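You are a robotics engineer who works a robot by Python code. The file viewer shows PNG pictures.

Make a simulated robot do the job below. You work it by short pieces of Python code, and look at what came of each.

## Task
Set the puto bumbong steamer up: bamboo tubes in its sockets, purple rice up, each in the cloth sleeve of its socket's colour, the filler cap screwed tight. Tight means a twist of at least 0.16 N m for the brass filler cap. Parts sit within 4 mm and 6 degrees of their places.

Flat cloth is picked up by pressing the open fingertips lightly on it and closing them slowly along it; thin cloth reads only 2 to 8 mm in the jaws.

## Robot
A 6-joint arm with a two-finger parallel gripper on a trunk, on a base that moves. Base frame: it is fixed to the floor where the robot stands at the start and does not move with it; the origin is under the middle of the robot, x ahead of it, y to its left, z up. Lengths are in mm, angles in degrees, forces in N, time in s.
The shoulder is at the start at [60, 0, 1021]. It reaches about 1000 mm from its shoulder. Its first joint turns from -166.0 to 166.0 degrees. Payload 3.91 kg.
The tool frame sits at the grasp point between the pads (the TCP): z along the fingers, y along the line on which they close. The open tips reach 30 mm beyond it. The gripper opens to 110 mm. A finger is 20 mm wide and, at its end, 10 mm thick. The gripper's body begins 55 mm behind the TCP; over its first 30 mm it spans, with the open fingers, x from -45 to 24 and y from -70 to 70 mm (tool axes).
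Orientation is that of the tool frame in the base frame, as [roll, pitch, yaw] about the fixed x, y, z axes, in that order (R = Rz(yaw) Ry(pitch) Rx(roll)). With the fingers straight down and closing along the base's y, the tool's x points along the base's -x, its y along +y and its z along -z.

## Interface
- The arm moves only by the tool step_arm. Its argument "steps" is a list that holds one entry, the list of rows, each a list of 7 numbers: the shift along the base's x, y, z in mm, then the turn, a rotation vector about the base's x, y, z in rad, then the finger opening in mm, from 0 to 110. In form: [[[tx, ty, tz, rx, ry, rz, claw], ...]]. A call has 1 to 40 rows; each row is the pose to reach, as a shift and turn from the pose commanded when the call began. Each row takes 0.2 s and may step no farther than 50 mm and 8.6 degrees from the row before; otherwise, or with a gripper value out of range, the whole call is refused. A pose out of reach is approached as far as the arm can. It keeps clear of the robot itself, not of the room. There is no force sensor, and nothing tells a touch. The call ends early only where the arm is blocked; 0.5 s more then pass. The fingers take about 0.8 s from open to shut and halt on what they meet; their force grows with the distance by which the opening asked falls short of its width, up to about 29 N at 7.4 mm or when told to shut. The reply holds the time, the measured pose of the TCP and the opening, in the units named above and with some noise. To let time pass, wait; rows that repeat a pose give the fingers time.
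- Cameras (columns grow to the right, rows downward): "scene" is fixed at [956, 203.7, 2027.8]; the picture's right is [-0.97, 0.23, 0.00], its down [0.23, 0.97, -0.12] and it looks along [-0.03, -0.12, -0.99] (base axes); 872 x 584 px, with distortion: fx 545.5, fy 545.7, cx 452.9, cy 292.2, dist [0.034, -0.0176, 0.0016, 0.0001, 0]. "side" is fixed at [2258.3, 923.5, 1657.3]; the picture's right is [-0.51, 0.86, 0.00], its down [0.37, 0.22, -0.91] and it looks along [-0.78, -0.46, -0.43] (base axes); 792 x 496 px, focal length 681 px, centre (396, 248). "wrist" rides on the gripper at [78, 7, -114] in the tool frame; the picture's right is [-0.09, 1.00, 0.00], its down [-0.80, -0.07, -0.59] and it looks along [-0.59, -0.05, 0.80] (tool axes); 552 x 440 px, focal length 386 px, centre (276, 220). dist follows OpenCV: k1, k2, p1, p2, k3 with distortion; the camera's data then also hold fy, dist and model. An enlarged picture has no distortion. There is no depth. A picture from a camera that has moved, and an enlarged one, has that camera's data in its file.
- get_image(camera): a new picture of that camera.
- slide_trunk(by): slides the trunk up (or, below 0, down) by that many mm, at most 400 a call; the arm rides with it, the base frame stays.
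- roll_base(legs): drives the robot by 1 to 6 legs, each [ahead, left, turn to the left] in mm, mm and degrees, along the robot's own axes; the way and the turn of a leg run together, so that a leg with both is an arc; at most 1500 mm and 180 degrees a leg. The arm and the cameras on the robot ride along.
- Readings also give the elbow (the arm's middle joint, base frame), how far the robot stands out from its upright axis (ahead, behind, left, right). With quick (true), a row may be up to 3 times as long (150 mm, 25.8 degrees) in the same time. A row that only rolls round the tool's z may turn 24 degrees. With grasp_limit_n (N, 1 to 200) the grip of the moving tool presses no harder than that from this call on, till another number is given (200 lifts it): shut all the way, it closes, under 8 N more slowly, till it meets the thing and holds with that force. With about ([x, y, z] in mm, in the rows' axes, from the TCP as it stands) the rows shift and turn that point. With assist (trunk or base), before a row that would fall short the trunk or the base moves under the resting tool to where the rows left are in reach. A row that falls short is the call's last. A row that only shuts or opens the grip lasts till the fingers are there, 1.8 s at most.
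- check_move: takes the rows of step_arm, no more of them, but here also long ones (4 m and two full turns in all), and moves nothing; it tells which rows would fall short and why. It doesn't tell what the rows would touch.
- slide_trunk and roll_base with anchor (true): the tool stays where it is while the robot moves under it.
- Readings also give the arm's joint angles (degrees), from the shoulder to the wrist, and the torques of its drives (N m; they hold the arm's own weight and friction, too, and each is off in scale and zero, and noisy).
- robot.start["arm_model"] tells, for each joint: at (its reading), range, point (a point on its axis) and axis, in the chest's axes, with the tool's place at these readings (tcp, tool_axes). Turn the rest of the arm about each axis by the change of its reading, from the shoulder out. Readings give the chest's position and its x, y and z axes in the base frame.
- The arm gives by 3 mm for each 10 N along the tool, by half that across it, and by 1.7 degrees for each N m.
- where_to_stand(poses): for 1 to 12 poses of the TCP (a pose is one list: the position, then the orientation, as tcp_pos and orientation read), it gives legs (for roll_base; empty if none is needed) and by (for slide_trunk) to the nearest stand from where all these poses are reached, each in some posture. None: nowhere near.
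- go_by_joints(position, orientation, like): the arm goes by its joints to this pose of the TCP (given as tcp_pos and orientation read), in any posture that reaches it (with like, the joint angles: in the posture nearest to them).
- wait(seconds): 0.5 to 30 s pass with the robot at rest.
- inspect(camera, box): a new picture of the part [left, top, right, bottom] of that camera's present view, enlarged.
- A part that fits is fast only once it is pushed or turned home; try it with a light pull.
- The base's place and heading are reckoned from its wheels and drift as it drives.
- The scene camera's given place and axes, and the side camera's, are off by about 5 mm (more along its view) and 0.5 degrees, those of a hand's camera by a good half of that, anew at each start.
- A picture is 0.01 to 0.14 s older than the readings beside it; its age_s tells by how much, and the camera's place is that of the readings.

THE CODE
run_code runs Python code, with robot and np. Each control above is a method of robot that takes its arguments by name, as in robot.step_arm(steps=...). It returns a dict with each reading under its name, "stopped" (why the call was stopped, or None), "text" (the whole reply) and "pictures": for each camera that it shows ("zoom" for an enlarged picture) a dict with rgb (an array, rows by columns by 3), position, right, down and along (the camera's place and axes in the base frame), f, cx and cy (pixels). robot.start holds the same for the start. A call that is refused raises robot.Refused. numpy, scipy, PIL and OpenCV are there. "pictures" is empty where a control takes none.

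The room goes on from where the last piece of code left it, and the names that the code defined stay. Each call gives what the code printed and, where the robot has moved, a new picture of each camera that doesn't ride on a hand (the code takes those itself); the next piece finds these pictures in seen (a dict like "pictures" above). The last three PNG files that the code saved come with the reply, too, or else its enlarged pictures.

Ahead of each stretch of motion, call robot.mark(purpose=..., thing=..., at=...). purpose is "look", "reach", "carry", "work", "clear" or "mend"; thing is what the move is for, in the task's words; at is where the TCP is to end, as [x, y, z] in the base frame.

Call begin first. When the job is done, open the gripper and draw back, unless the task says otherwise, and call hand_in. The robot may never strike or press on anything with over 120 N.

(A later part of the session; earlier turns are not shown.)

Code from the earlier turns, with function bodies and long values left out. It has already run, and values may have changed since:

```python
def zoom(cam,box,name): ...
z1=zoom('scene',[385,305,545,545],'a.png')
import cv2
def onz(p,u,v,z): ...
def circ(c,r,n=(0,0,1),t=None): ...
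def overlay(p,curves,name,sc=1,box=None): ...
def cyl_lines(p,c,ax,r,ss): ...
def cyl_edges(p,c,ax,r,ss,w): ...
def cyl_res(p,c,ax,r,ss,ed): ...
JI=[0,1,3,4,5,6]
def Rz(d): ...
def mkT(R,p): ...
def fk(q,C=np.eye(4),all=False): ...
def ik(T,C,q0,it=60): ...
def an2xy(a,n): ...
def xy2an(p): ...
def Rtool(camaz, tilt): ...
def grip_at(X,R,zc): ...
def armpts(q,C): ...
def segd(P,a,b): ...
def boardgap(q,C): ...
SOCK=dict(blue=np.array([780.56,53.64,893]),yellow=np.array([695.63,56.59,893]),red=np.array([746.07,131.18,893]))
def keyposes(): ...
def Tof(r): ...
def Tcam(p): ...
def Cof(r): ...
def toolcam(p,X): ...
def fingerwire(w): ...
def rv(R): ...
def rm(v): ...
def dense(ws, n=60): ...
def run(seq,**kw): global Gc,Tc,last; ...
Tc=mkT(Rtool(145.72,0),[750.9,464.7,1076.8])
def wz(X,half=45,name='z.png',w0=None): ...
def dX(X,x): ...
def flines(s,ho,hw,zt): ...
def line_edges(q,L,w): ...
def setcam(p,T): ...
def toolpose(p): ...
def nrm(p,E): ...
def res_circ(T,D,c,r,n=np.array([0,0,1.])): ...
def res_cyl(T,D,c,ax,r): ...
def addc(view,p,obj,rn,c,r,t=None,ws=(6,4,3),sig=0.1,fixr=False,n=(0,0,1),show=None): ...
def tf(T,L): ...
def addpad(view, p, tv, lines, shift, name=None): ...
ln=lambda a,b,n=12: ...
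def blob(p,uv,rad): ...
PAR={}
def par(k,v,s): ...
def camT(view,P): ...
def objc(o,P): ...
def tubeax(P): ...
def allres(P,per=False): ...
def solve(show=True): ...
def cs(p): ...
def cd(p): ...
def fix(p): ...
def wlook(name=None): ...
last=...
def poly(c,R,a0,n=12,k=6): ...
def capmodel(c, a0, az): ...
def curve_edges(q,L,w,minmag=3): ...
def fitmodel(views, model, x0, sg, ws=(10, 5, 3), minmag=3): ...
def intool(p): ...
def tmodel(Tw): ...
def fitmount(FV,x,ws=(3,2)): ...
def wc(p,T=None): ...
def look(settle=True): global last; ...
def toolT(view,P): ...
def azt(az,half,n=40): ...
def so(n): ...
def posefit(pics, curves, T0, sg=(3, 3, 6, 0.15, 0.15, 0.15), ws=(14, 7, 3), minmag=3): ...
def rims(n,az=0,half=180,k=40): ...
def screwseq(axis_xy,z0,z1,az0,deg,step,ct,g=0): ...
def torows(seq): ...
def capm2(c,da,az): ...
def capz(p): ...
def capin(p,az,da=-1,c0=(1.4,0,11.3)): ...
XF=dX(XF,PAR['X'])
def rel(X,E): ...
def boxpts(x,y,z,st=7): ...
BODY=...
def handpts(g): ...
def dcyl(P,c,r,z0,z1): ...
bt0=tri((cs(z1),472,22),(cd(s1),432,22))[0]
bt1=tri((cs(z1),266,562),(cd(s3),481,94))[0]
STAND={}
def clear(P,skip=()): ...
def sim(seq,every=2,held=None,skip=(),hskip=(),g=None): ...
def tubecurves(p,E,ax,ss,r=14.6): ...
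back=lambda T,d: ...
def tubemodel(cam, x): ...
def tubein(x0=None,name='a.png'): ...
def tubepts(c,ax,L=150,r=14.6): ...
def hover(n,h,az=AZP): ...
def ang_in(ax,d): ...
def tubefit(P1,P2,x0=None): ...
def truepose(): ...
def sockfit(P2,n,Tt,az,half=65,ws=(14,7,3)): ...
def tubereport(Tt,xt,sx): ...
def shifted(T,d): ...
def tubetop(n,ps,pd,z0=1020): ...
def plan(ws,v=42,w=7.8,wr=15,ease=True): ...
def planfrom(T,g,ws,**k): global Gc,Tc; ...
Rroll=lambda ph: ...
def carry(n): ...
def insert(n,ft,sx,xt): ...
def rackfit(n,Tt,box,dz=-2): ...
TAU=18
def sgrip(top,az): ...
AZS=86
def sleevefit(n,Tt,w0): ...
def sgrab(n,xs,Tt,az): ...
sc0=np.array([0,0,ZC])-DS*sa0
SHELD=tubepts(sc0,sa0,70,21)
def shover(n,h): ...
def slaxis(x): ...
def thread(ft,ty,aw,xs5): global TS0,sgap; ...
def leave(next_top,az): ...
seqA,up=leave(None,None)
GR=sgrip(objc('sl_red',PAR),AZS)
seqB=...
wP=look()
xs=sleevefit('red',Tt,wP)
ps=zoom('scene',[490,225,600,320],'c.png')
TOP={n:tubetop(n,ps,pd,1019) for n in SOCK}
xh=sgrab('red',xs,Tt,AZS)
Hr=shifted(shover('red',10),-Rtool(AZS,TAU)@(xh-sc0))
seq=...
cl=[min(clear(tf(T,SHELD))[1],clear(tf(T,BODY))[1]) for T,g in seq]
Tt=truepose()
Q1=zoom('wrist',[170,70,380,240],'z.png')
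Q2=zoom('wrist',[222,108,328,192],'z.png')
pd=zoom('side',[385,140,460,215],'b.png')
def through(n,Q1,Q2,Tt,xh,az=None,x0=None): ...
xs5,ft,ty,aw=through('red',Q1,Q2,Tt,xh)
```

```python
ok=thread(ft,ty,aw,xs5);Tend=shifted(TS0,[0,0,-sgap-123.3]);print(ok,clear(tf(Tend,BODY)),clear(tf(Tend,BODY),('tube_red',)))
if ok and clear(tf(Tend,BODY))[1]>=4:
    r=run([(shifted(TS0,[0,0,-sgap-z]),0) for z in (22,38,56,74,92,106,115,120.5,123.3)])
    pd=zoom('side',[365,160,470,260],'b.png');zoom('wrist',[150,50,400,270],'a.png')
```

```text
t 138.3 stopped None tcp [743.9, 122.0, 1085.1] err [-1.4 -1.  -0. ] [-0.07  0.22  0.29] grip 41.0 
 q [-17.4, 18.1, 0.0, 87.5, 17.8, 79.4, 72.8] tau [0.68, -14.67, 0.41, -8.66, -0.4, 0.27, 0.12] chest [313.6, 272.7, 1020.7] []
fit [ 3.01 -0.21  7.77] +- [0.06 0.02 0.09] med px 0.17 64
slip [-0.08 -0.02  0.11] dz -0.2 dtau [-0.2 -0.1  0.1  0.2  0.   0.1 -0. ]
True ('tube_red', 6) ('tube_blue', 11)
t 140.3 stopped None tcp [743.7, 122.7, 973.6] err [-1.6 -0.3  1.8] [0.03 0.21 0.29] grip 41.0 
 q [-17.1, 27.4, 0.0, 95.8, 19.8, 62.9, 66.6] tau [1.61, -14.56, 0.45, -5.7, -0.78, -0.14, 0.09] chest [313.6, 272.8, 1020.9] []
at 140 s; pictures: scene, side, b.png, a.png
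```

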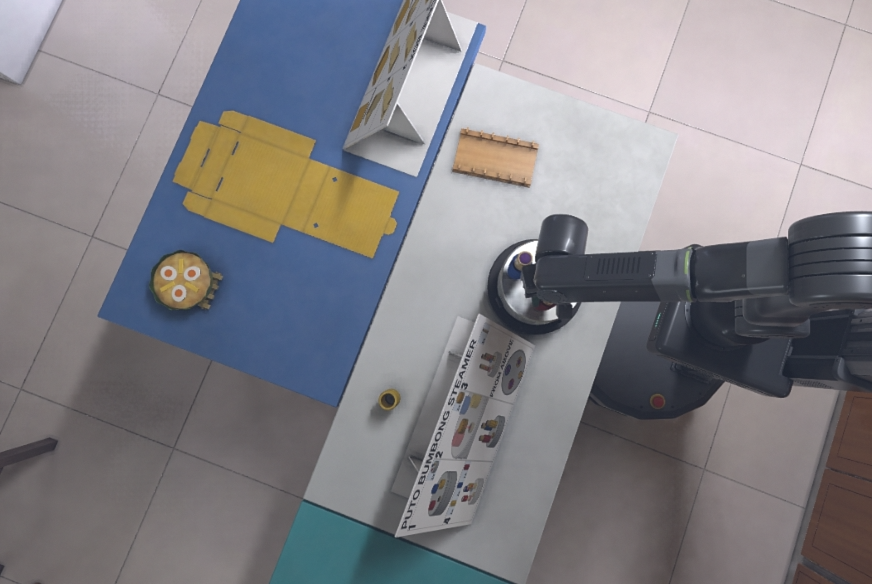

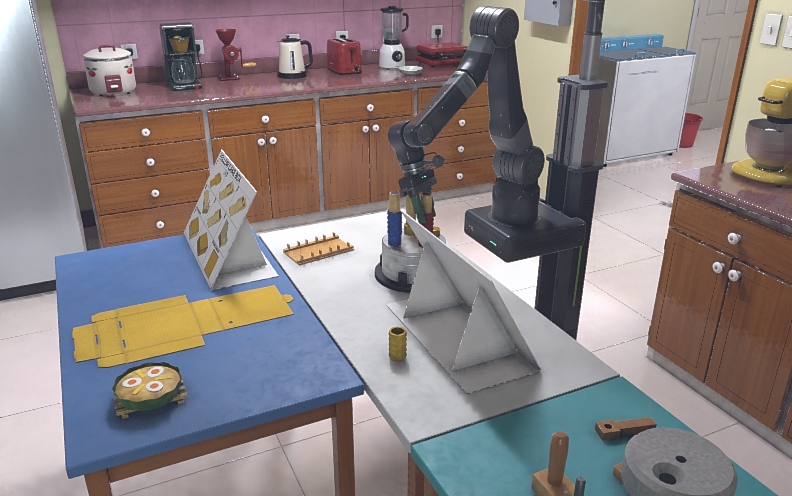

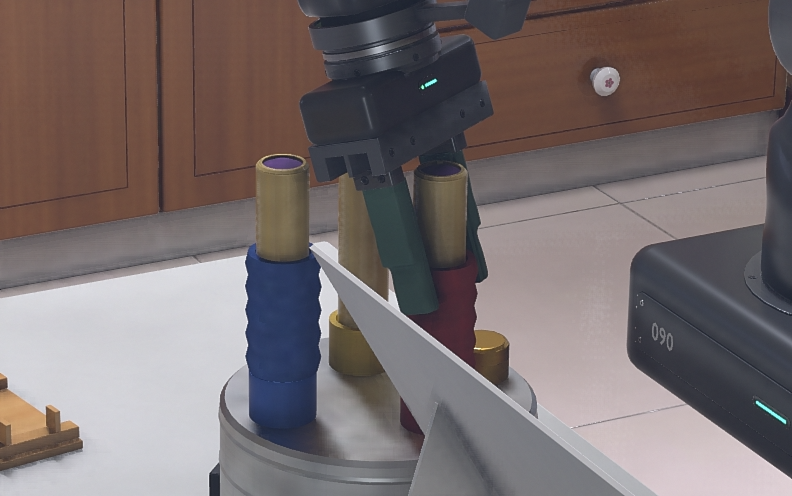

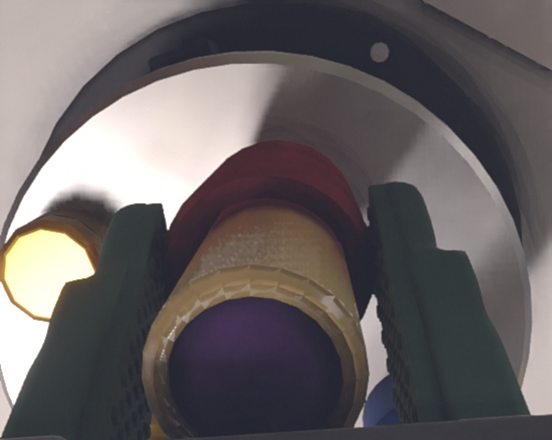

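```python
STAND['red']=2
C2=shifted(Cof(last),[0,0,100]);up=shifted(Tc,[0,0,100])
for az in (62,70,78,86):
    T=sgrip(objc('sl_yellow',PAR),az);q,e=ik(T,C2,[-36,80,0,30,17,60,100]);print(az,q[JI].round(),boardgap(q,C2),clear(tf(T,BODY),('sl_yellow',)))
AZY=72
GY=sgrip(objc('sl_yellow',PAR),AZY);PREY=shifted(GY,[0,0,45])
seqB=planfrom(up,58,[(mkT(Rtool(82,TAU),[880,150,1100]),60),(mkT(Rtool(76,TAU),[1040,205,1075]),60),(mkT(Rtool(AZY,TAU),[1106,243,975]),60),(PREY,60)])
sv=last;last=dict(last);last['chest position']=C2[:3,3]
q=sim(seqB+[(GY,58)],1,skip=('sl_yellow',));last=sv
```

```text
62 [-36.  81.  32.  18.  59. 111.] [67, 99, 125] ('board', 80)
70 [-35.  82.  29.  19.  63. 103.] [69, 108, 134] ('board', 85)
78 [-35.  84.  26.  19.  68.  96.] [69, 117, 142] ('board', 88)
86 [-35.  85.  22.  19.  72.  89.] [68, 125, 149] ('board', 81)
0 [ 765.  126. 1079.] 58 [-19.  28.  93.  20.  64.  69.] dq 3 e 0.0 arm-board [286, 285] body ('tube_blue', 96) fing ('tube_red', 26) held 
1 [ 804.  133. 1090.] 59 [-21.  31.  87.  20.  66.  74.] dq 6 e 0.0 arm-board [287, 282] body ('tube_blue', 108) fing ('tube_red', 38) held 
2 [ 843.  141. 1098.] 59 [-23.  34.  81.  19.  68.  78.] dq 6 e 0.0 arm-board [288, 277] body ('tube_blue', 120) fing ('board', 41) held 
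3 [ 884.  151. 1100.] 60 [-25.  37.  74.  19.  70.  82.] dq 6 e 0.0 arm-board [289, 273] body ('board', 120) fing ('board', 45) held 
4 [ 923.  162. 1098.] 60 [-26.  41.  68.  19.  72.  86.] dq 7 e 0.0 arm-board [288, 271] body ('board', 114) fing ('board', 44) held 
5 [ 962.  175. 1094.] 60 [-28.  46.  61.  19.  73.  89.] dq 7 e 0.0 arm-board [286, 270] body ('board', 113) fing ('board', 37) held 
6 [1001.  188. 1086.] 60 [-30.  50.  53.  18.  75.  93.] dq 7 e 0.0 arm-board [282, 270] body ('board', 108) fing ('board', 38) held 
7 [1037.  204. 1076.] 60 [-31.  55.  46.  18.  76.  97.] dq 8 e 0.0 arm-board [276, 267] body ('board', 103) fing ('board', 46) held 
8 [1068.  219. 1053.] 60 [-33.  60.  40.  18.  76. 100.] dq 6 e 0.0 arm-board [256, 253] body ('board', 90) fing ('board', 54) held 
9 [1090.  232. 1021.] 60 [-34.  65.  35.  18.  75. 102.] dq 5 e 0.0 arm-board [226, 230] body ('board', 73) fing ('board', 61) held 
10 [1104.  242.  983.] 60 [-35.  69.  33.  18.  73. 104.] dq 4 e 0.0 arm-board [193, 201] body ('board', 57) fing ('board', 71) held 
11 [1110.  246.  943.] 60 [-35.  73.  32.  18.  71. 103.] dq 4 e 0.0 arm-board [158, 169] body ('board', 58) fing ('board', 80) held 
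12 [1113.  249.  902.] 60 [-35.  77.  30.  18.  68. 103.] dq 4 e 0.0 arm-board [123, 140] body ('board', 65) fing ('board', 100) held 
13 [1114.  249.  881.] 60 [-35.  78.  30.  18.  67. 102.] dq 2 e 0.0 arm-board [106, 128] body ('board', 74) fing ('table', 88) held 
14 [1114.  249.  836.] 58 [-35.  83.  28.  19.  64. 101.] dq 4 e 0.0 arm-board [69, 110] body ('sl_yellow', 55) fing ('table', 43) held
at 140 s; pictures: none, as the robot has not moved
```

```python
robot.mark(purpose='clear',thing='red cloth sleeve',at=up[:3,3].round().tolist())
r=run([(Tc.copy(),57)])
r=robot.slide_trunk(by=100);print(r['text']);last=r
dz=r['chest position'][2]-sv['chest position'][2];print(dz);Tc=shifted(Tc,[0,0,100])
assert r['stopped'] is None and np.linalg.norm(np.array(r['tcp_pos'])-Tc[:3,3])<5
seqB=plan([(mkT(Rtool(82,TAU),[880,150,1104]),60),(mkT(Rtool(76,TAU),[1045,205,1080]),60),(mkT(Rtool(AZY,TAU),[1107,243,975]),60),(PREY,60)])
print(robot.check_move(steps=[torows(seqB+[(GY,58)])])['text'])
robot.mark(purpose='reach',thing='yellow cloth sleeve',at=GY[:3,3].round().tolist())
r=run(seqB);wP=look();Tt=truepose();xs=sleevefit('yellow',Tt,wP)
pd=zoom('side',[340,170,540,370],'b.png')
A=armpts(np.array(last['joint angles']),Cof(last))
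overlay(cd(pd),[ln(A['ef'],A['wf'],60),ln(bt0,bt1,60),ln(A['wf'],A['w'])],'b.png',1)
ps=zoom('scene',[340,280,540,440],'c.png');overlay(cs(ps),[ln(A['ef'],A['wf'],60),ln(bt0,bt1,60),ln(A['wf'],A['w'])],'c.png',1)
```

```text
t 141.1 stopped None tcp [744.1, 122.7, 971.1] err [-1.2 -0.3 -0.7] [0.13 0.2  0.29] grip 57.2 
 q [-17.1, 27.5, 0.0, 95.9, 19.9, 62.7, 66.4] tau [0.8, -17.25, 0.44, -6.14, -0.35, 0.23, 0.14] chest [313.7, 272.7, 1020.7] []
t: 142.9
tcp_pos: [743.8, 121.9, 1071.1]
orientation: [-179.7, -18.2, 86.2]
grip_width: 57.2
joint angles: [-17.1, 27.5, 0.0, 96.0, 19.9, 62.6, 66.4]
joint torques: [0.48, -17.15, 0.43, -6.7, -0.41, 0.32, 0.18]
elbow: [509.3, 194.4, 1524.6]
trunk travel left (down, up): [-536.0, 4.0]
robot x, y, heading: [313.9, 268.4, -34.2]
stands out: [522.0, 280.0, 280.0, 280.0]
chest position: [313.0, 272.6, 1120.2]
chest axes: [[0.8263, -0.5632, -0.0009], [0.5632, 0.8263, -0.0004], [0.0009, -0.0002, 1.0]]
99.30000000000007
every row is in reach
t 146.2 stopped None tcp [1111.7, 249.0, 881.2] err [-1.9  0.1  0.2] [0.12 0.36 0.12] grip 60.1 
 q [-35.1, 77.8, 0.0, 30.8, 18.7, 66.8, 102.0] tau [0.5, -34.38, 0.53, -7.93, -0.51, -0.11, 0.13] chest [314.9, 273.1, 1121.1] []
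cam-tool vs cmd [-1.8 -0.6 -0.5] [-0.06  0.38  0.04] read vs cmd [-2.2  0.4 -1. ] [0.12 0.36 0.12] grip 60.1
fit [1117.39  254.12  830.4 ] +- [0.02 0.02 0.11] med px 0.16 75
yellow [1117.39  254.12  830.4 ] vs expected [ 1.98 -0.37  0.45]
at 147 s; pictures: scene, side, a.png, b.png, c.png
```

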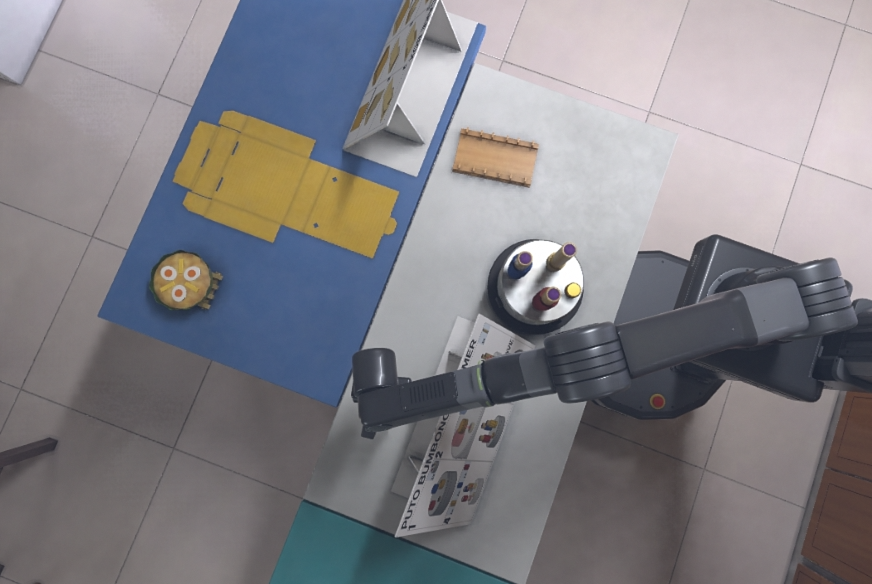

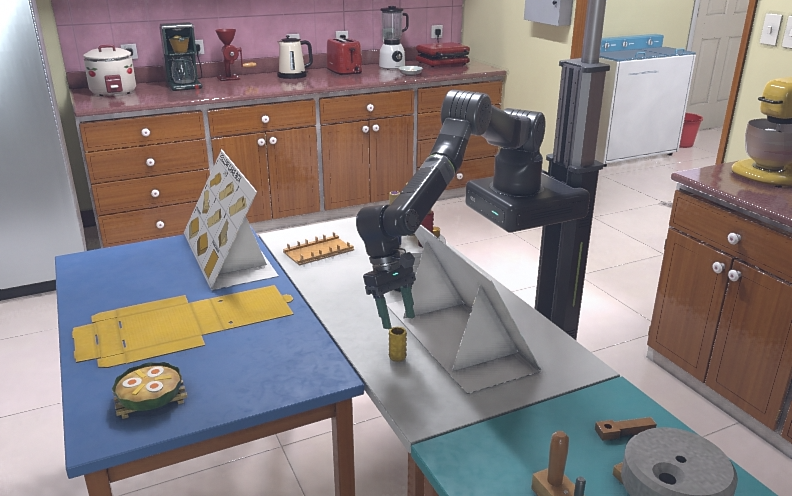

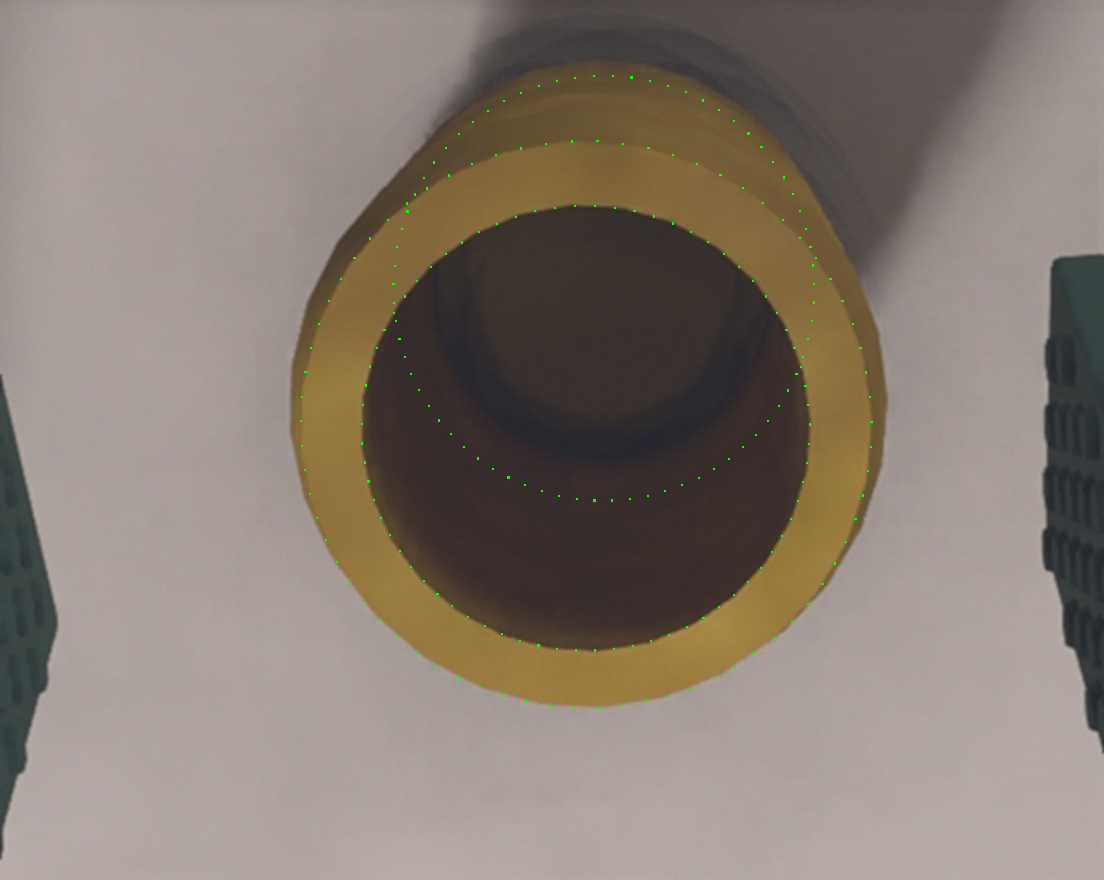

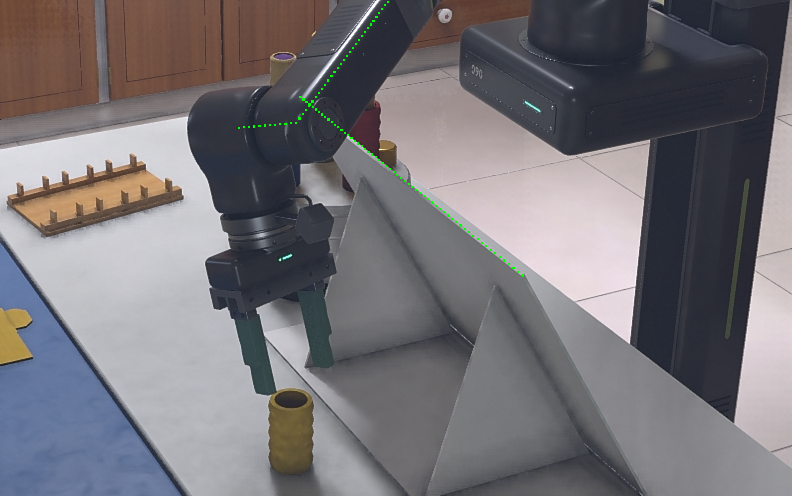

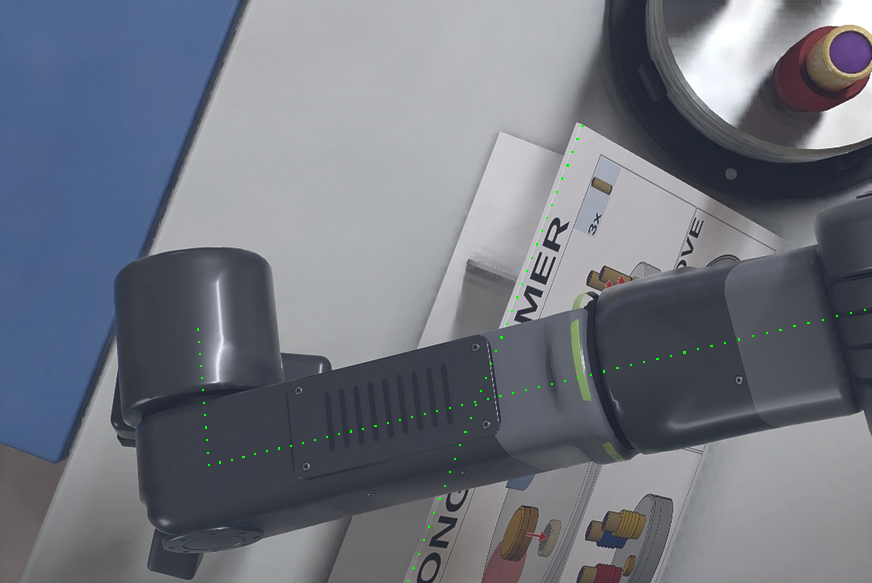

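```python
xh=sgrab('yellow',xs,Tt,AZY);ONTABLE=[]
ps=zoom('scene',[490,225,600,320],'c.png');pd=zoom('side',[365,160,460,255],'z.png')
Hy_=shifted(shover('yellow',10),-Rtool(AZS,TAU)@(xh-sc0))
seq=plan([(shifted(Tc,[0,0,50]),0),(mkT(Rtool(AZY+2,TAU),[1092,205,1030]),0),(mkT(Rtool(78,TAU),[985,140,1128]),0),(mkT(Rtool(83,TAU),[830,80,1130]),0),(shifted(Hy_,[25,4,13]),0),(Hy_,0)])
q=sim(seq,1,SHELD,g=41)
pd=zoom('side',[340,170,540,370],'b.png')
```

```text
t 149.8 stopped None tcp [1113.8, 247.1, 836.2] err [-1.8 -1.4 -0.3] [-0.02 -0.11  0.23] grip 41.1 
 q [-35.0, 81.7, 0.0, 29.8, 19.3, 63.3, 100.5] tau [1.01, -34.41, 0.32, -7.84, -0.4, -0.02, 0.09] chest [314.9, 273.0, 1121.1] []
cam-tool vs cmd [-2.3 -0.7  0.5] [ 0.2  -0.18  0.17] read vs cmd [-1.8 -1.4 -0.3] [-0.02 -0.11  0.23] grip 41.1
fit [ 4.36 -0.15  6.67] +- [0.05 0.02 0.09] med px 0.17 63
top in tool [ 4.36 -0.15  6.67] vs plan [ 0.65 -0.15 -0.92]
0 [1116.  249.  856.] 0 [-35.  80.  29.  19.  65. 102.] dq 2 e 0.0 arm-board [86, 117] body ('board', 85) fing ('table', 64) held ('table', 19)
1 [1115.  248.  896.] 0 [-35.  77.  30.  18.  67. 102.] dq 4 e 0.0 arm-board [119, 137] body ('board', 68) fing ('table', 104) held ('table', 59)
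2 [1113.  242.  935.] 0 [-35.  74.  31.  18.  70. 102.] dq 3 e 0.0 arm-board [153, 166] body ('board', 63) fing ('board', 95) held ('table', 98)
3 [1107.  229.  973.] 0 [-34.  70.  32.  18.  73. 102.] dq 3 e 0.0 arm-board [186, 198] body ('board', 64) fing ('board', 90) held ('board', 117)
4 [1098.  214. 1009.] 0 [-32.  67.  33.  18.  76. 101.] dq 3 e 0.0 arm-board [218, 229] body ('board', 79) fing ('board', 89) held ('board', 106)
5 [1086.  199. 1044.] 0 [-31.  63.  34.  18.  79.  99.] dq 3 e 0.0 arm-board [249, 258] body ('board', 101) fing ('board', 88) held ('board', 102)
6 [1066.  184. 1075.] 0 [-30.  59.  38.  18.  80.  98.] dq 4 e 0.0 arm-board [277, 281] body ('board', 119) fing ('board', 85) held ('board', 94)
7 [1041.  169. 1101.] 0 [-28.  55.  42.  18.  81.  95.] dq 5 e 0.0 arm-board [302, 299] body ('board', 135) fing ('board', 86) held ('board', 81)
8 [1010.  153. 1121.] 0 [-27.  50.  47.  18.  81.  93.] dq 5 e 0.0 arm-board [321, 312] body ('board', 148) fing ('board', 88) held ('board', 69)
9 [ 975.  135. 1128.] 0 [-25.  46.  54.  18.  80.  89.] dq 6 e 0.0 arm-board [326, 312] body ('board', 151) fing ('board', 83) held ('board', 54)
10 [ 939.  119. 1129.] 0 [-22.  42.  60.  18.  78.  85.] dq 7 e 0.0 arm-board [323, 310] body ('board', 155) fing ('board', 75) held ('board', 37)
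11 [ 902.  105. 1130.] 0 [-20.  39.  66.  18.  77.  81.] dq 6 e 0.0 arm-board [321, 312] body ('tube_blue', 160) fing ('board', 77) held ('board', 29)
12 [ 864.   91. 1130.] 0 [-18.  35.  72.  18.  76.  77.] dq 6 e 0.0 arm-board [322, 318] body ('tube_blue', 154) fing ('board', 83) held ('board', 36)
13 [ 826.   79. 1130.] 0 [-15.  32.  77.  18.  75.  72.] dq 5 e 0.0 arm-board [327, 326] body ('tube_blue', 149) fing ('tube_blue', 80) held ('tube_blue', 40)
14 [ 788.   67. 1128.] 0 [-12.  29.  82.  18.  74.  68.] dq 5 e 0.0 arm-board [333, 333] body ('tube_blue', 148) fing ('tube_blue', 76) held ('tube_blue', 31)
15 [ 750.   57. 1123.] 0 [-9. 27. 87. 18. 73. 64.] dq 5 e 0.0 arm-board [340, 340] body ('tube_blue', 146) fing ('tube_blue', 70) held ('tube_blue', 26)
16 [ 712.   49. 1114.] 0 [-6. 24. 92. 17. 71. 59.] dq 5 e 0.0 arm-board [347, 347] body ('tube_yellow', 140) fing ('tube_yellow', 61) held ('tube_yellow', 17)
17 [ 695.   46. 1104.] 0 [-5. 24. 95. 17. 70. 57.] dq 3 e 0.0 arm-board [346, 346] body ('tube_yellow', 131) fing ('tube_yellow', 52) held ('tube_yellow', 9)
at 150 s; pictures: scene, side, c.png, z.png, b.png
```

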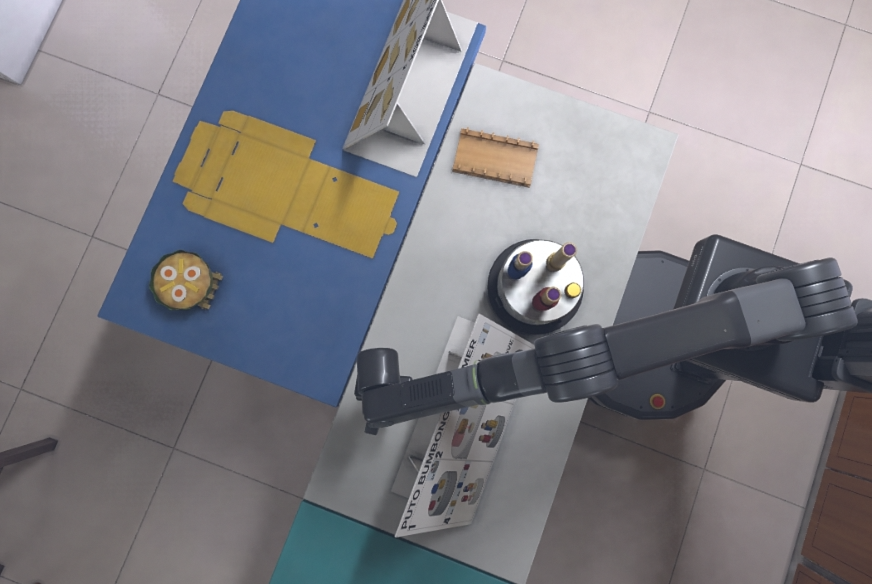

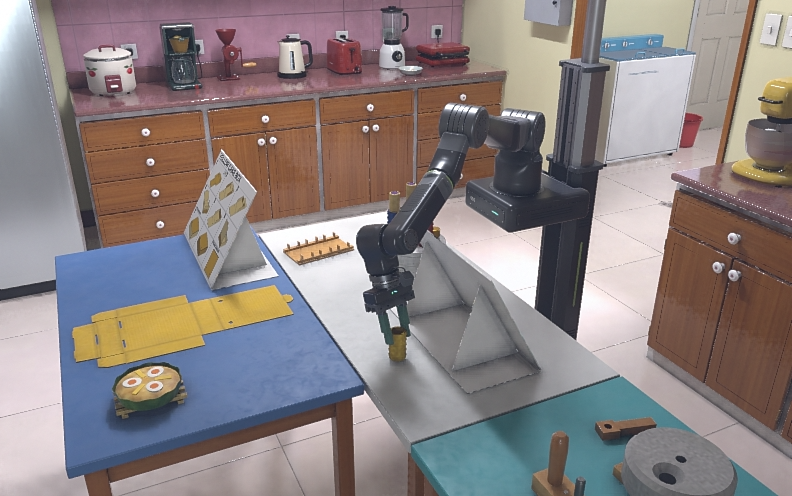

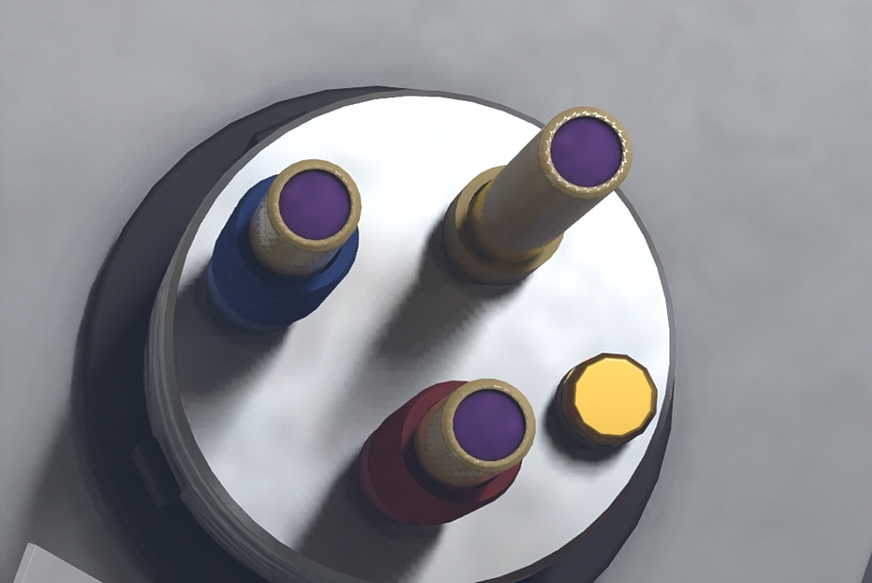

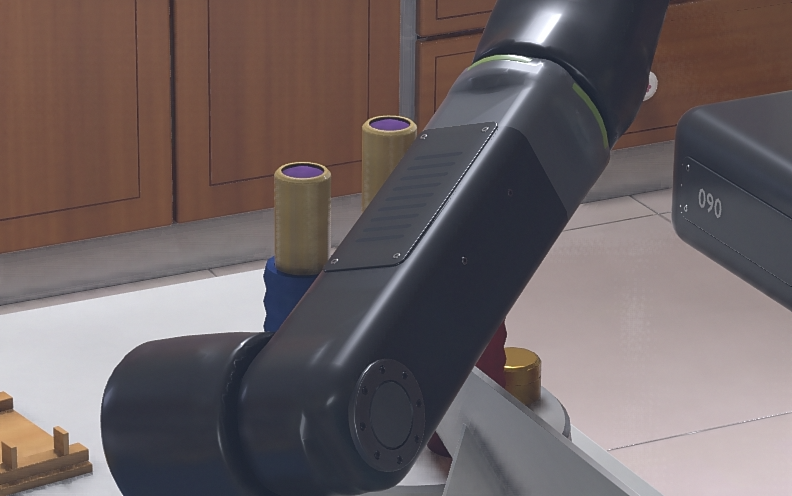

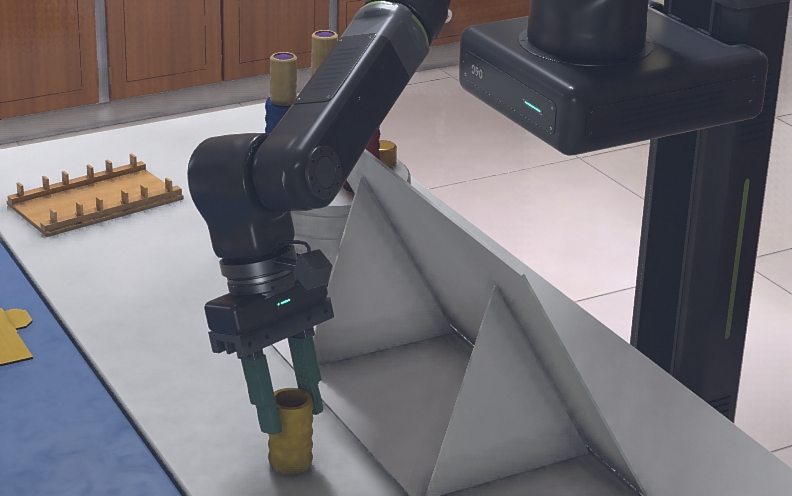

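```python
robot.mark(purpose='carry',thing='yellow cloth sleeve',at=sgrip(so('yellow')+[0,0,70],AZS)[:3,3].round().tolist())
r=run(seq);wQ=look();Tt=truepose()
Q1=zoom('wrist',[170,70,380,240],'z.png');Q2=zoom('wrist',[222,108,328,192],'z.png')
xs5,ft,ty,aw=through('yellow',Q1,Q2,Tt,xh)
pd=zoom('side',[374,130,449,205],'b.png')
overlay(cd(pd),[circ(ft-ty+TOP['yellow'],19.45),circ(ft-ty+TOP['yellow']-70*aw,15.27),circ(TOP['yellow'],11.08)],'b.png',2,(300,100,520,420))
```

```text
t 154.4 stopped None tcp [694.5, 44.4, 1103.4] err [-0.5 -1.6 -0.4] [-0.09  0.1   0.03] grip 41.1 
 q [-4.8, 24.0, 0.0, 94.8, 17.1, 70.0, 57.3] tau [0.5, -15.61, 0.44, -7.29, -0.41, 0.21, 0.14] chest [312.1, 271.6, 1120.4] []
cam-tool vs cmd [ 0.4 -0.5  0.4] [-0.21  0.21 -0.04] read vs cmd [-0.5 -1.6 -0.3] [-0.09  0.1   0.03] grip 41.1
fit [ 4.36 -0.15  6.61  0.22 -0.04] +- [0.05 0.02 0.08 0.02 0.02] med px 0.22 110
[(np.int64(53), np.float64(0.5), np.float64(1.5)), (np.int64(49), np.float64(0.0), np.float64(1.5)), (np.int64(38), np.float64(-0.5), np.float64(1.0))]
fit [695.58  53.7 ] +- [0.02 0.02] med px 0.5 60
sleeve foot [ 695.14   52.29 1028.89] tube top [ 695.58   53.7  1018.85] foot-top [-0.45 -1.41 10.04] axis [-0.0017  0.0011 -1.    ] tilt 0.12
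at 155 s; pictures: scene, side, z.png, a.png, b.png
```

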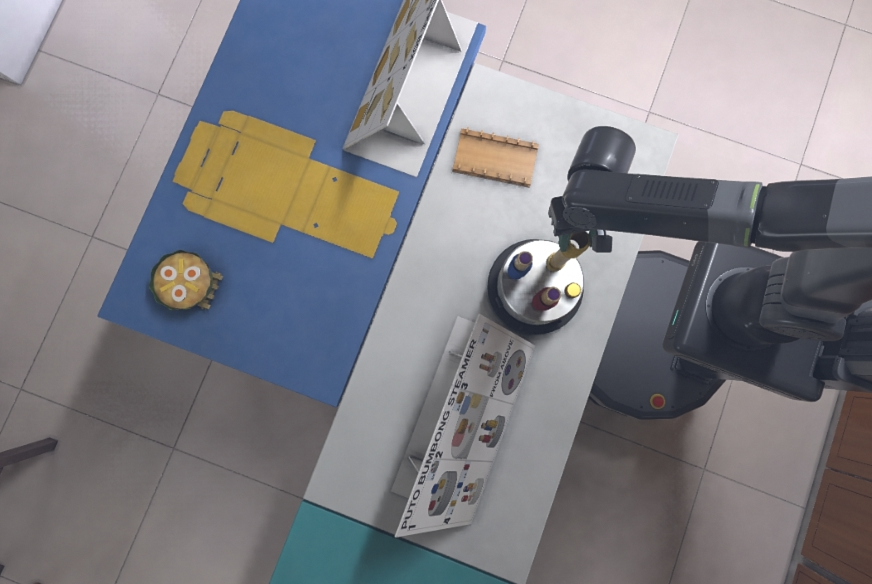

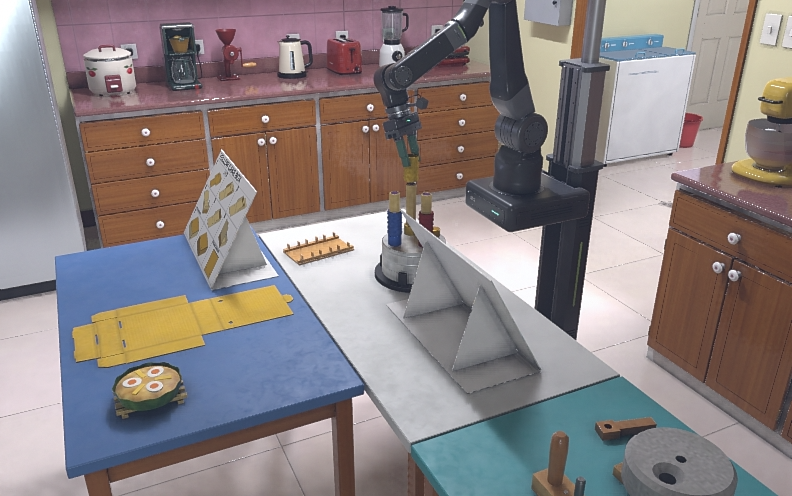

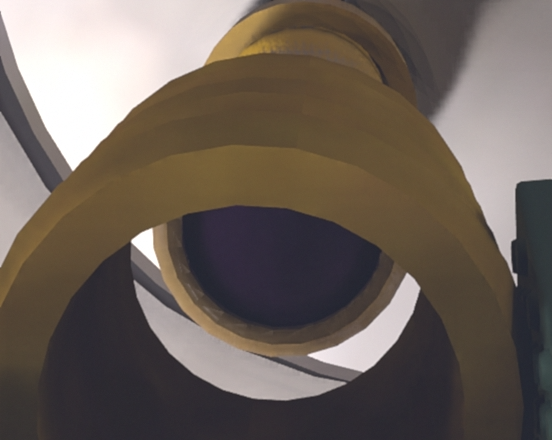

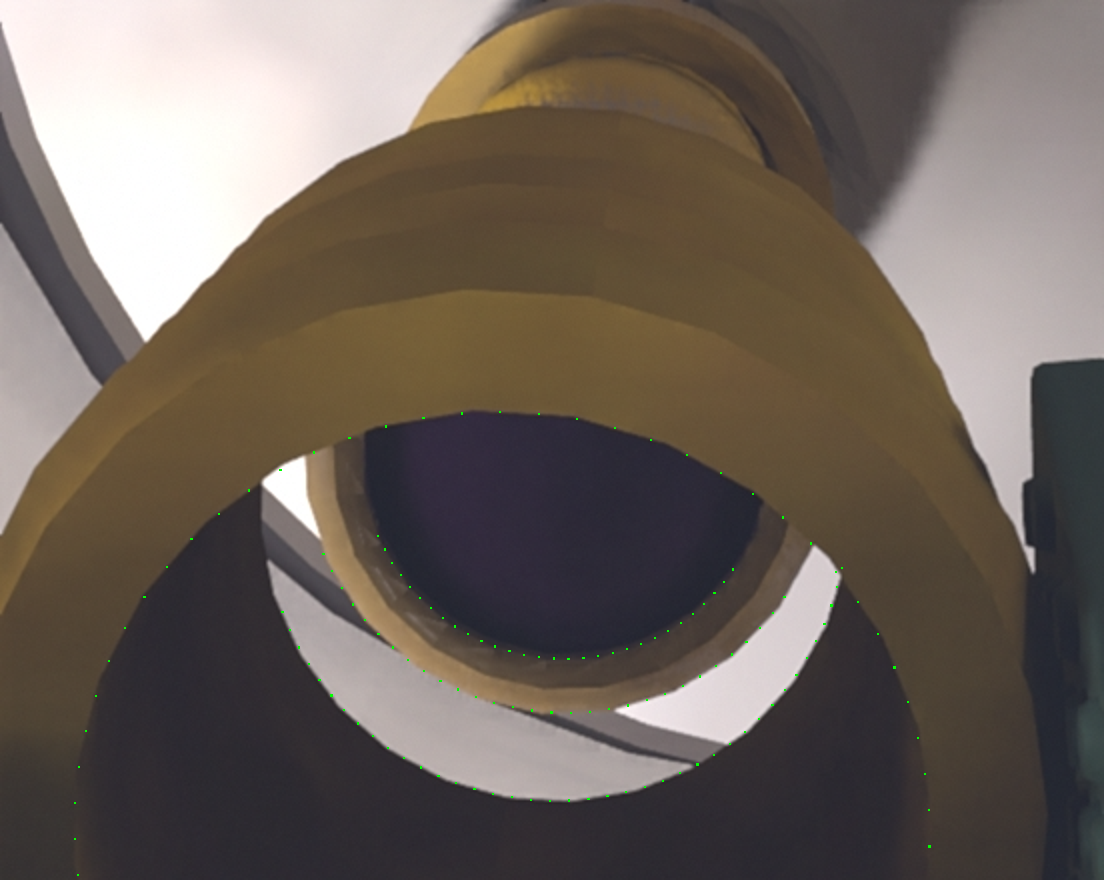

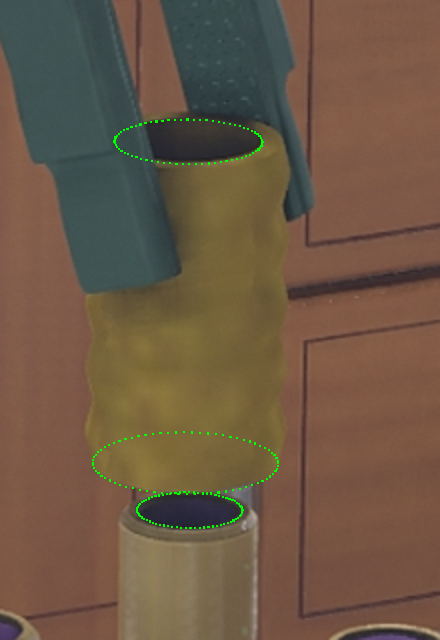

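```python
ok=thread(ft,ty,aw,xs5);Tend=shifted(TS0,[0,0,-sgap-123.3]);print(ok,clear(tf(Tend,BODY)),clear(tf(Tend,BODY),('tube_yellow',)))
if ok and clear(tf(Tend,BODY))[1]>=4:
    r=run([(shifted(TS0,[0,0,-sgap-z]),0) for z in (22,38,56,74,92,106,115,120.5,123.3)])
    pd=zoom('side',[365,160,470,260],'b.png');zoom('wrist',[150,50,400,270],'a.png')
```

```text
t 156.2 stopped None tcp [693.3, 46.5, 1083.4] err [-2.  -1.  -0.4] [-0.03  0.2   0.03] grip 41.1 
 q [-4.9, 25.8, 0.0, 96.2, 17.5, 67.0, 56.4] tau [0.72, -16.68, 0.31, -6.25, -0.33, 0.2, 0.09] chest [312.2, 271.5, 1120.4] []
fit [ 4.3  -0.16  6.68] +- [0.05 0.02 0.09] med px 0.16 67
slip [-0.06 -0.02  0.07] dz -0.1 dtau [ 0.  -0.6 -0.3  0.8  0.1 -0.1 -0.1]
True ('tube_yellow', 4) ('tube_blue', 13)
t 158.4 stopped None tcp [694.9, 46.7, 971.6] err [-0.4 -0.8  1.1] [0.07 0.19 0.13] grip 41.1 
 q [-4.7, 38.7, 0.0, 100.4, 20.9, 50.9, 49.6] tau [1.02, -17.32, 0.4, -3.27, -0.34, -0.1, 0.08] chest [312.1, 271.7, 1120.6] []
at 158 s; pictures: scene, side, b.png, a.png
```

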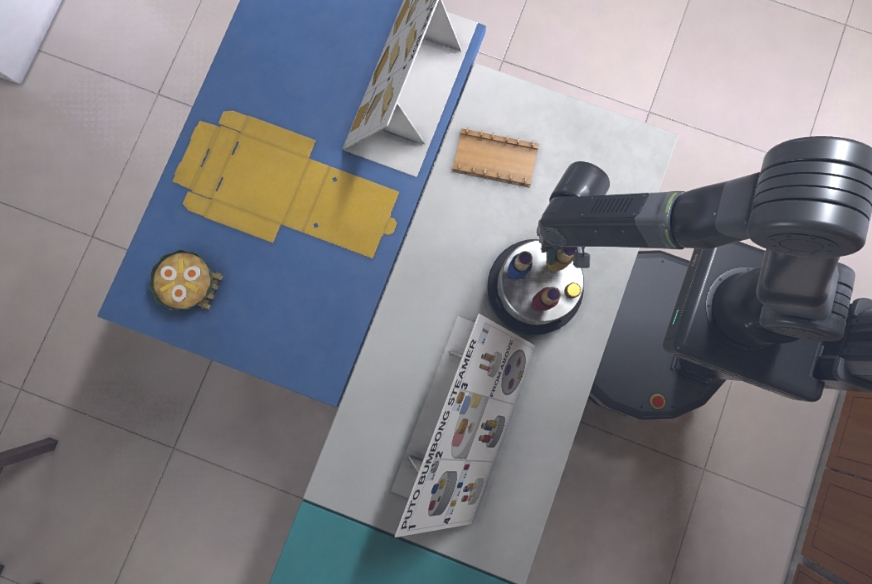

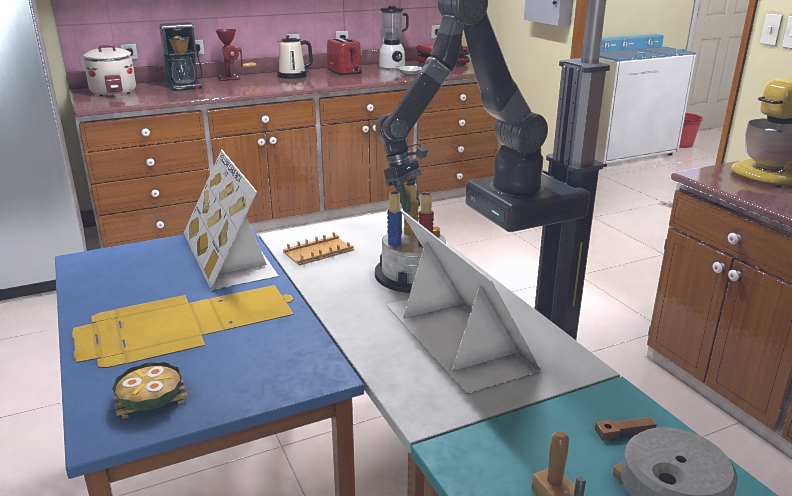

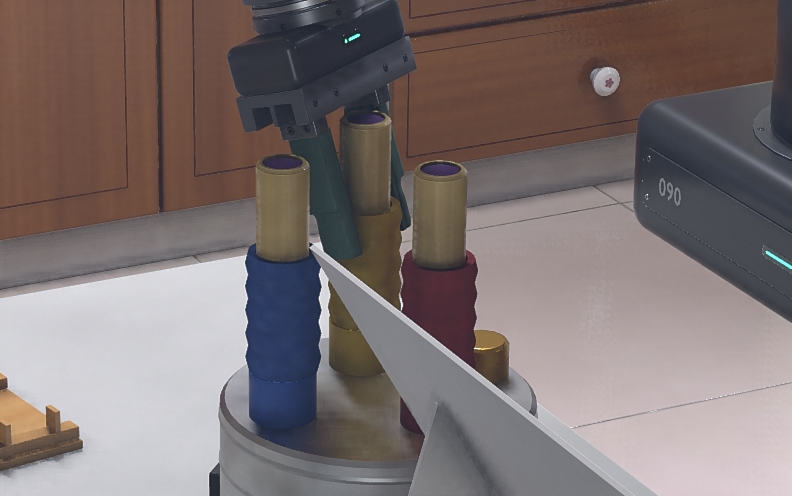

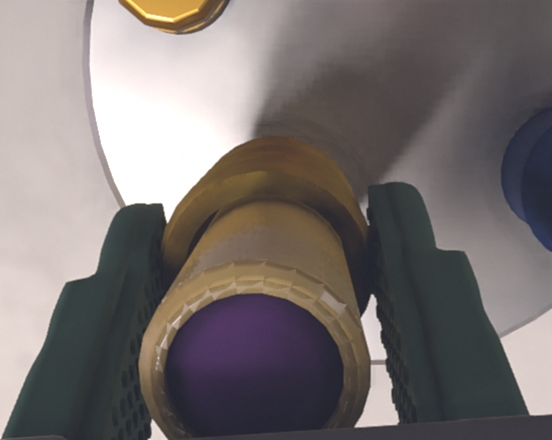

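```python
STAND['yellow']=2
end=shifted(Tc,[-45,-110,150])
seq=[(Tc.copy(),57),(shifted(Tc,[0,0,15]),57),(shifted(Tc,[0,-3,50]),58),(shifted(Tc,[-5,-18,90]),70),(shifted(Tc,[-18,-52,120]),90),(shifted(Tc,[-36,-90,142]),110),(end,110)]
print([clear(tf(T,handpts(g)),('sleeved_yellow',)) for T,g in seq])
robot.mark(purpose='clear',thing='yellow cloth sleeve',at=end[:3,3].round().tolist())
r=run(seq,grasp_limit_n=200);last=robot.wait(seconds=1)
ps=zoom('scene',[485,225,600,335],'c.png');pd=zoom('side',[360,170,460,270],'b.png');TOP={n:tubetop(n,ps,pd,1019) for n in SOCK}
cur=[]
for n in SOCK:
    c=np.r_[TOP[n][:2]*.6+so(n)[:2]*.4,967];cur+=[circ(c,19.45,t=azt(28,70,14))]
    V=[cd(pd)];z=fitmodel(V,lambda x,i:[circ([c[0],c[1],x[0]],15.0,t=azt(28,40,16))],[967],[4],ws=(5,3));print(n,'sleeve top',z)
cur.append(circ(np.r_[PAR['fill'][:2],891.8],13.1))
overlay(cd(pd),cur,'a.png',2,(200,20,620,480))
zb2=zoom('scene',[385,305,545,545],'z.png');print('board corners',onz(cs(zb2),472,22,1025),np.abs(np.asarray(zb2['rgb'])[:,260:620].astype(float).mean(2)-np.asarray(z1['rgb'])[:,260:620].astype(float).mean(2)).mean())
print(cv2.phaseCorrelate(np.float32(np.asarray(zb2['rgb'])[80:540,280:590].mean(2)),np.float32(np.asarray(z1['rgb'])[80:540,280:590].mean(2))))
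import os;os.remove('z.png')
```

```text
[('tube_yellow', 13), ('tube_yellow', 13), ('tube_yellow', 14), ('tube_yellow', 21), ('tube_yellow', 56), ('tube_yellow', 94), ('tube_yellow', 113)]
t 160.8 stopped None tcp [649.9, -62.7, 1120.9] err [-0.4 -0.2  0.4] [-0.03  0.11 -0.  ] grip 109.8 
 q [10.1, 27.7, 0.0, 86.6, 13.9, 77.9, 45.3] tau [0.39, -17.47, 0.49, -7.23, -0.58, 0.25, 0.14] chest [312.0, 271.2, 1120.4] []
fit [ 780.41   48.77 1018.83] +- [0.04 0.03 0.05] med px 0.18 147
blue top [ 780.41   48.77 1018.83] vs socket [ -0.72  -0.16 121.91]
fit [ 695.24   52.36 1018.86] +- [0.04 0.04 0.06] med px 0.3 147
yellow top [ 695.24   52.36 1018.86] vs socket [ -1.07   0.31 121.94]
fit [ 745.73  127.06 1018.81] +- [0.04 0.03 0.06] med px 0.25 147
red top [ 745.73  127.06 1018.81] vs socket [ -1.01   0.54 121.89]
fit [967.05] +- [0.08] med px 0.07 17
blue sleeve top [967.04874332]
fit [965.36] +- [0.09] med px 0.15 17
yellow sleeve top [965.35931055]
fit [965.21] +- [0.1] med px 0.2 14
red sleeve top [965.21068537]
board corners [ 889.2  131.2 1025. ] 36.07139000063529
((0.003338304431991901, 0.0049422851738540885), 0.9603657754510642)
at 162 s; pictures: scene, side, c.png, b.png, a.png
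```

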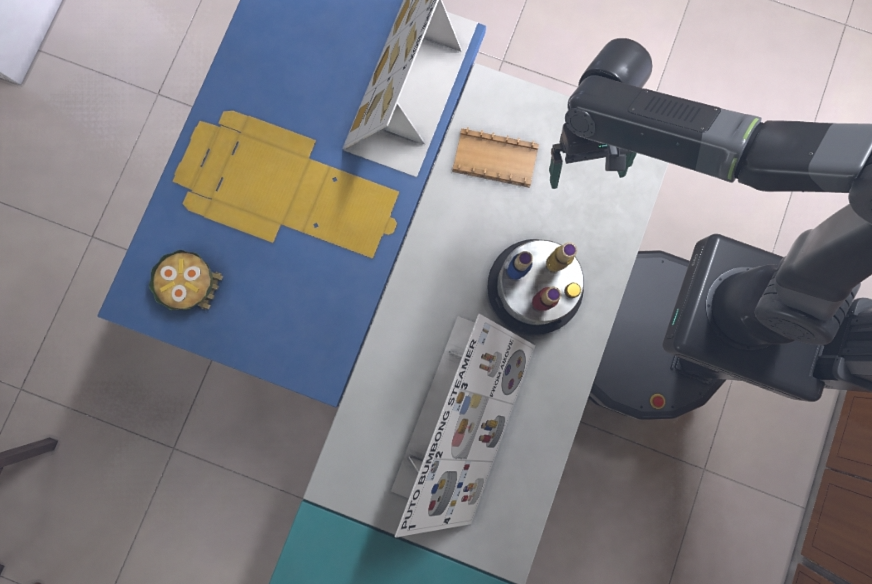

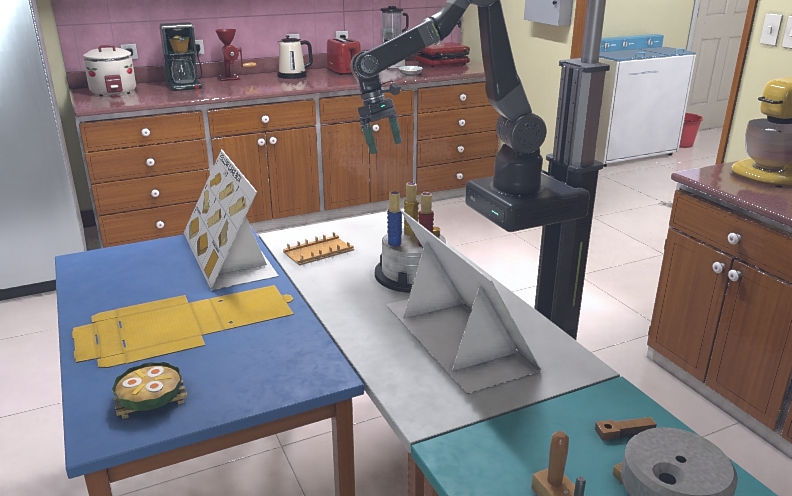

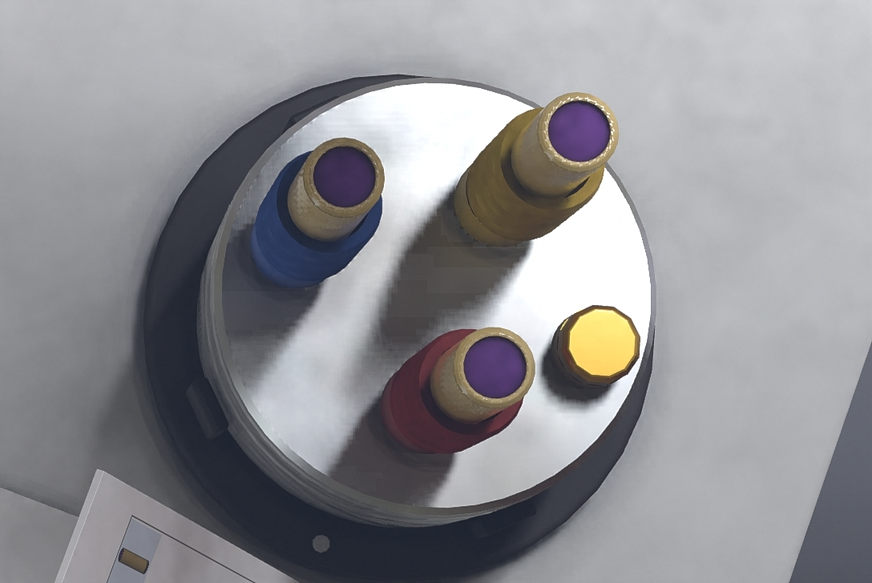

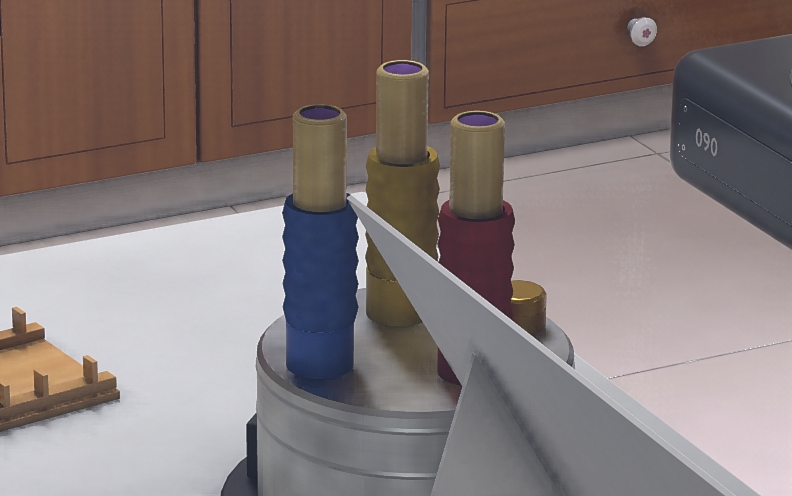

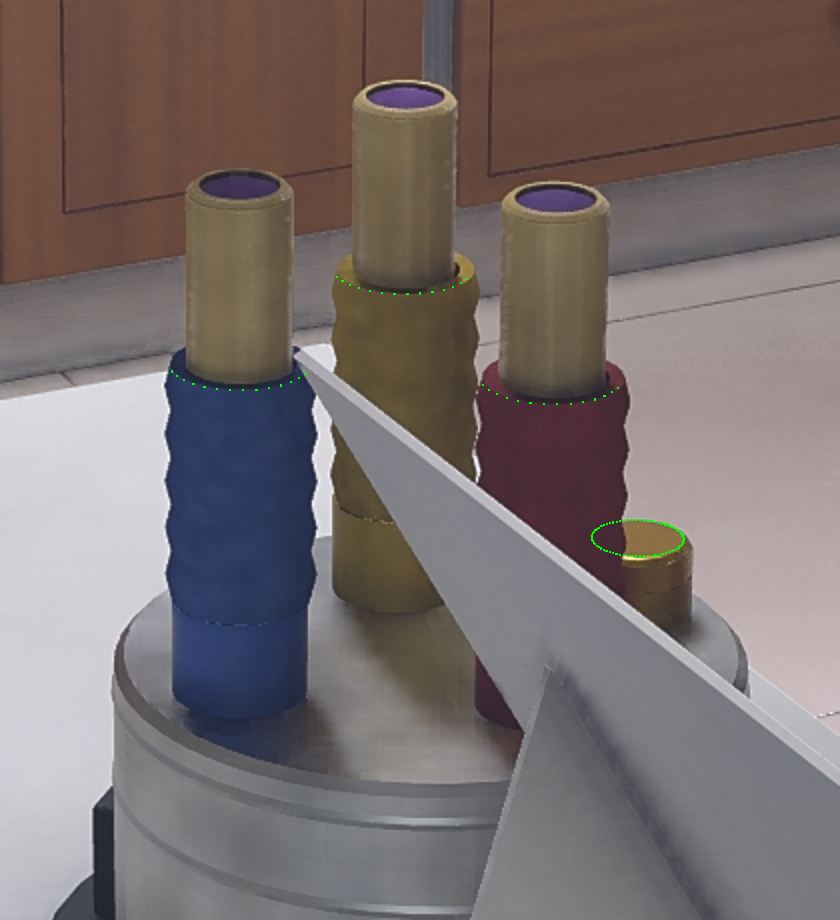

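Request:
hand_in()

```text
Handed in.
```

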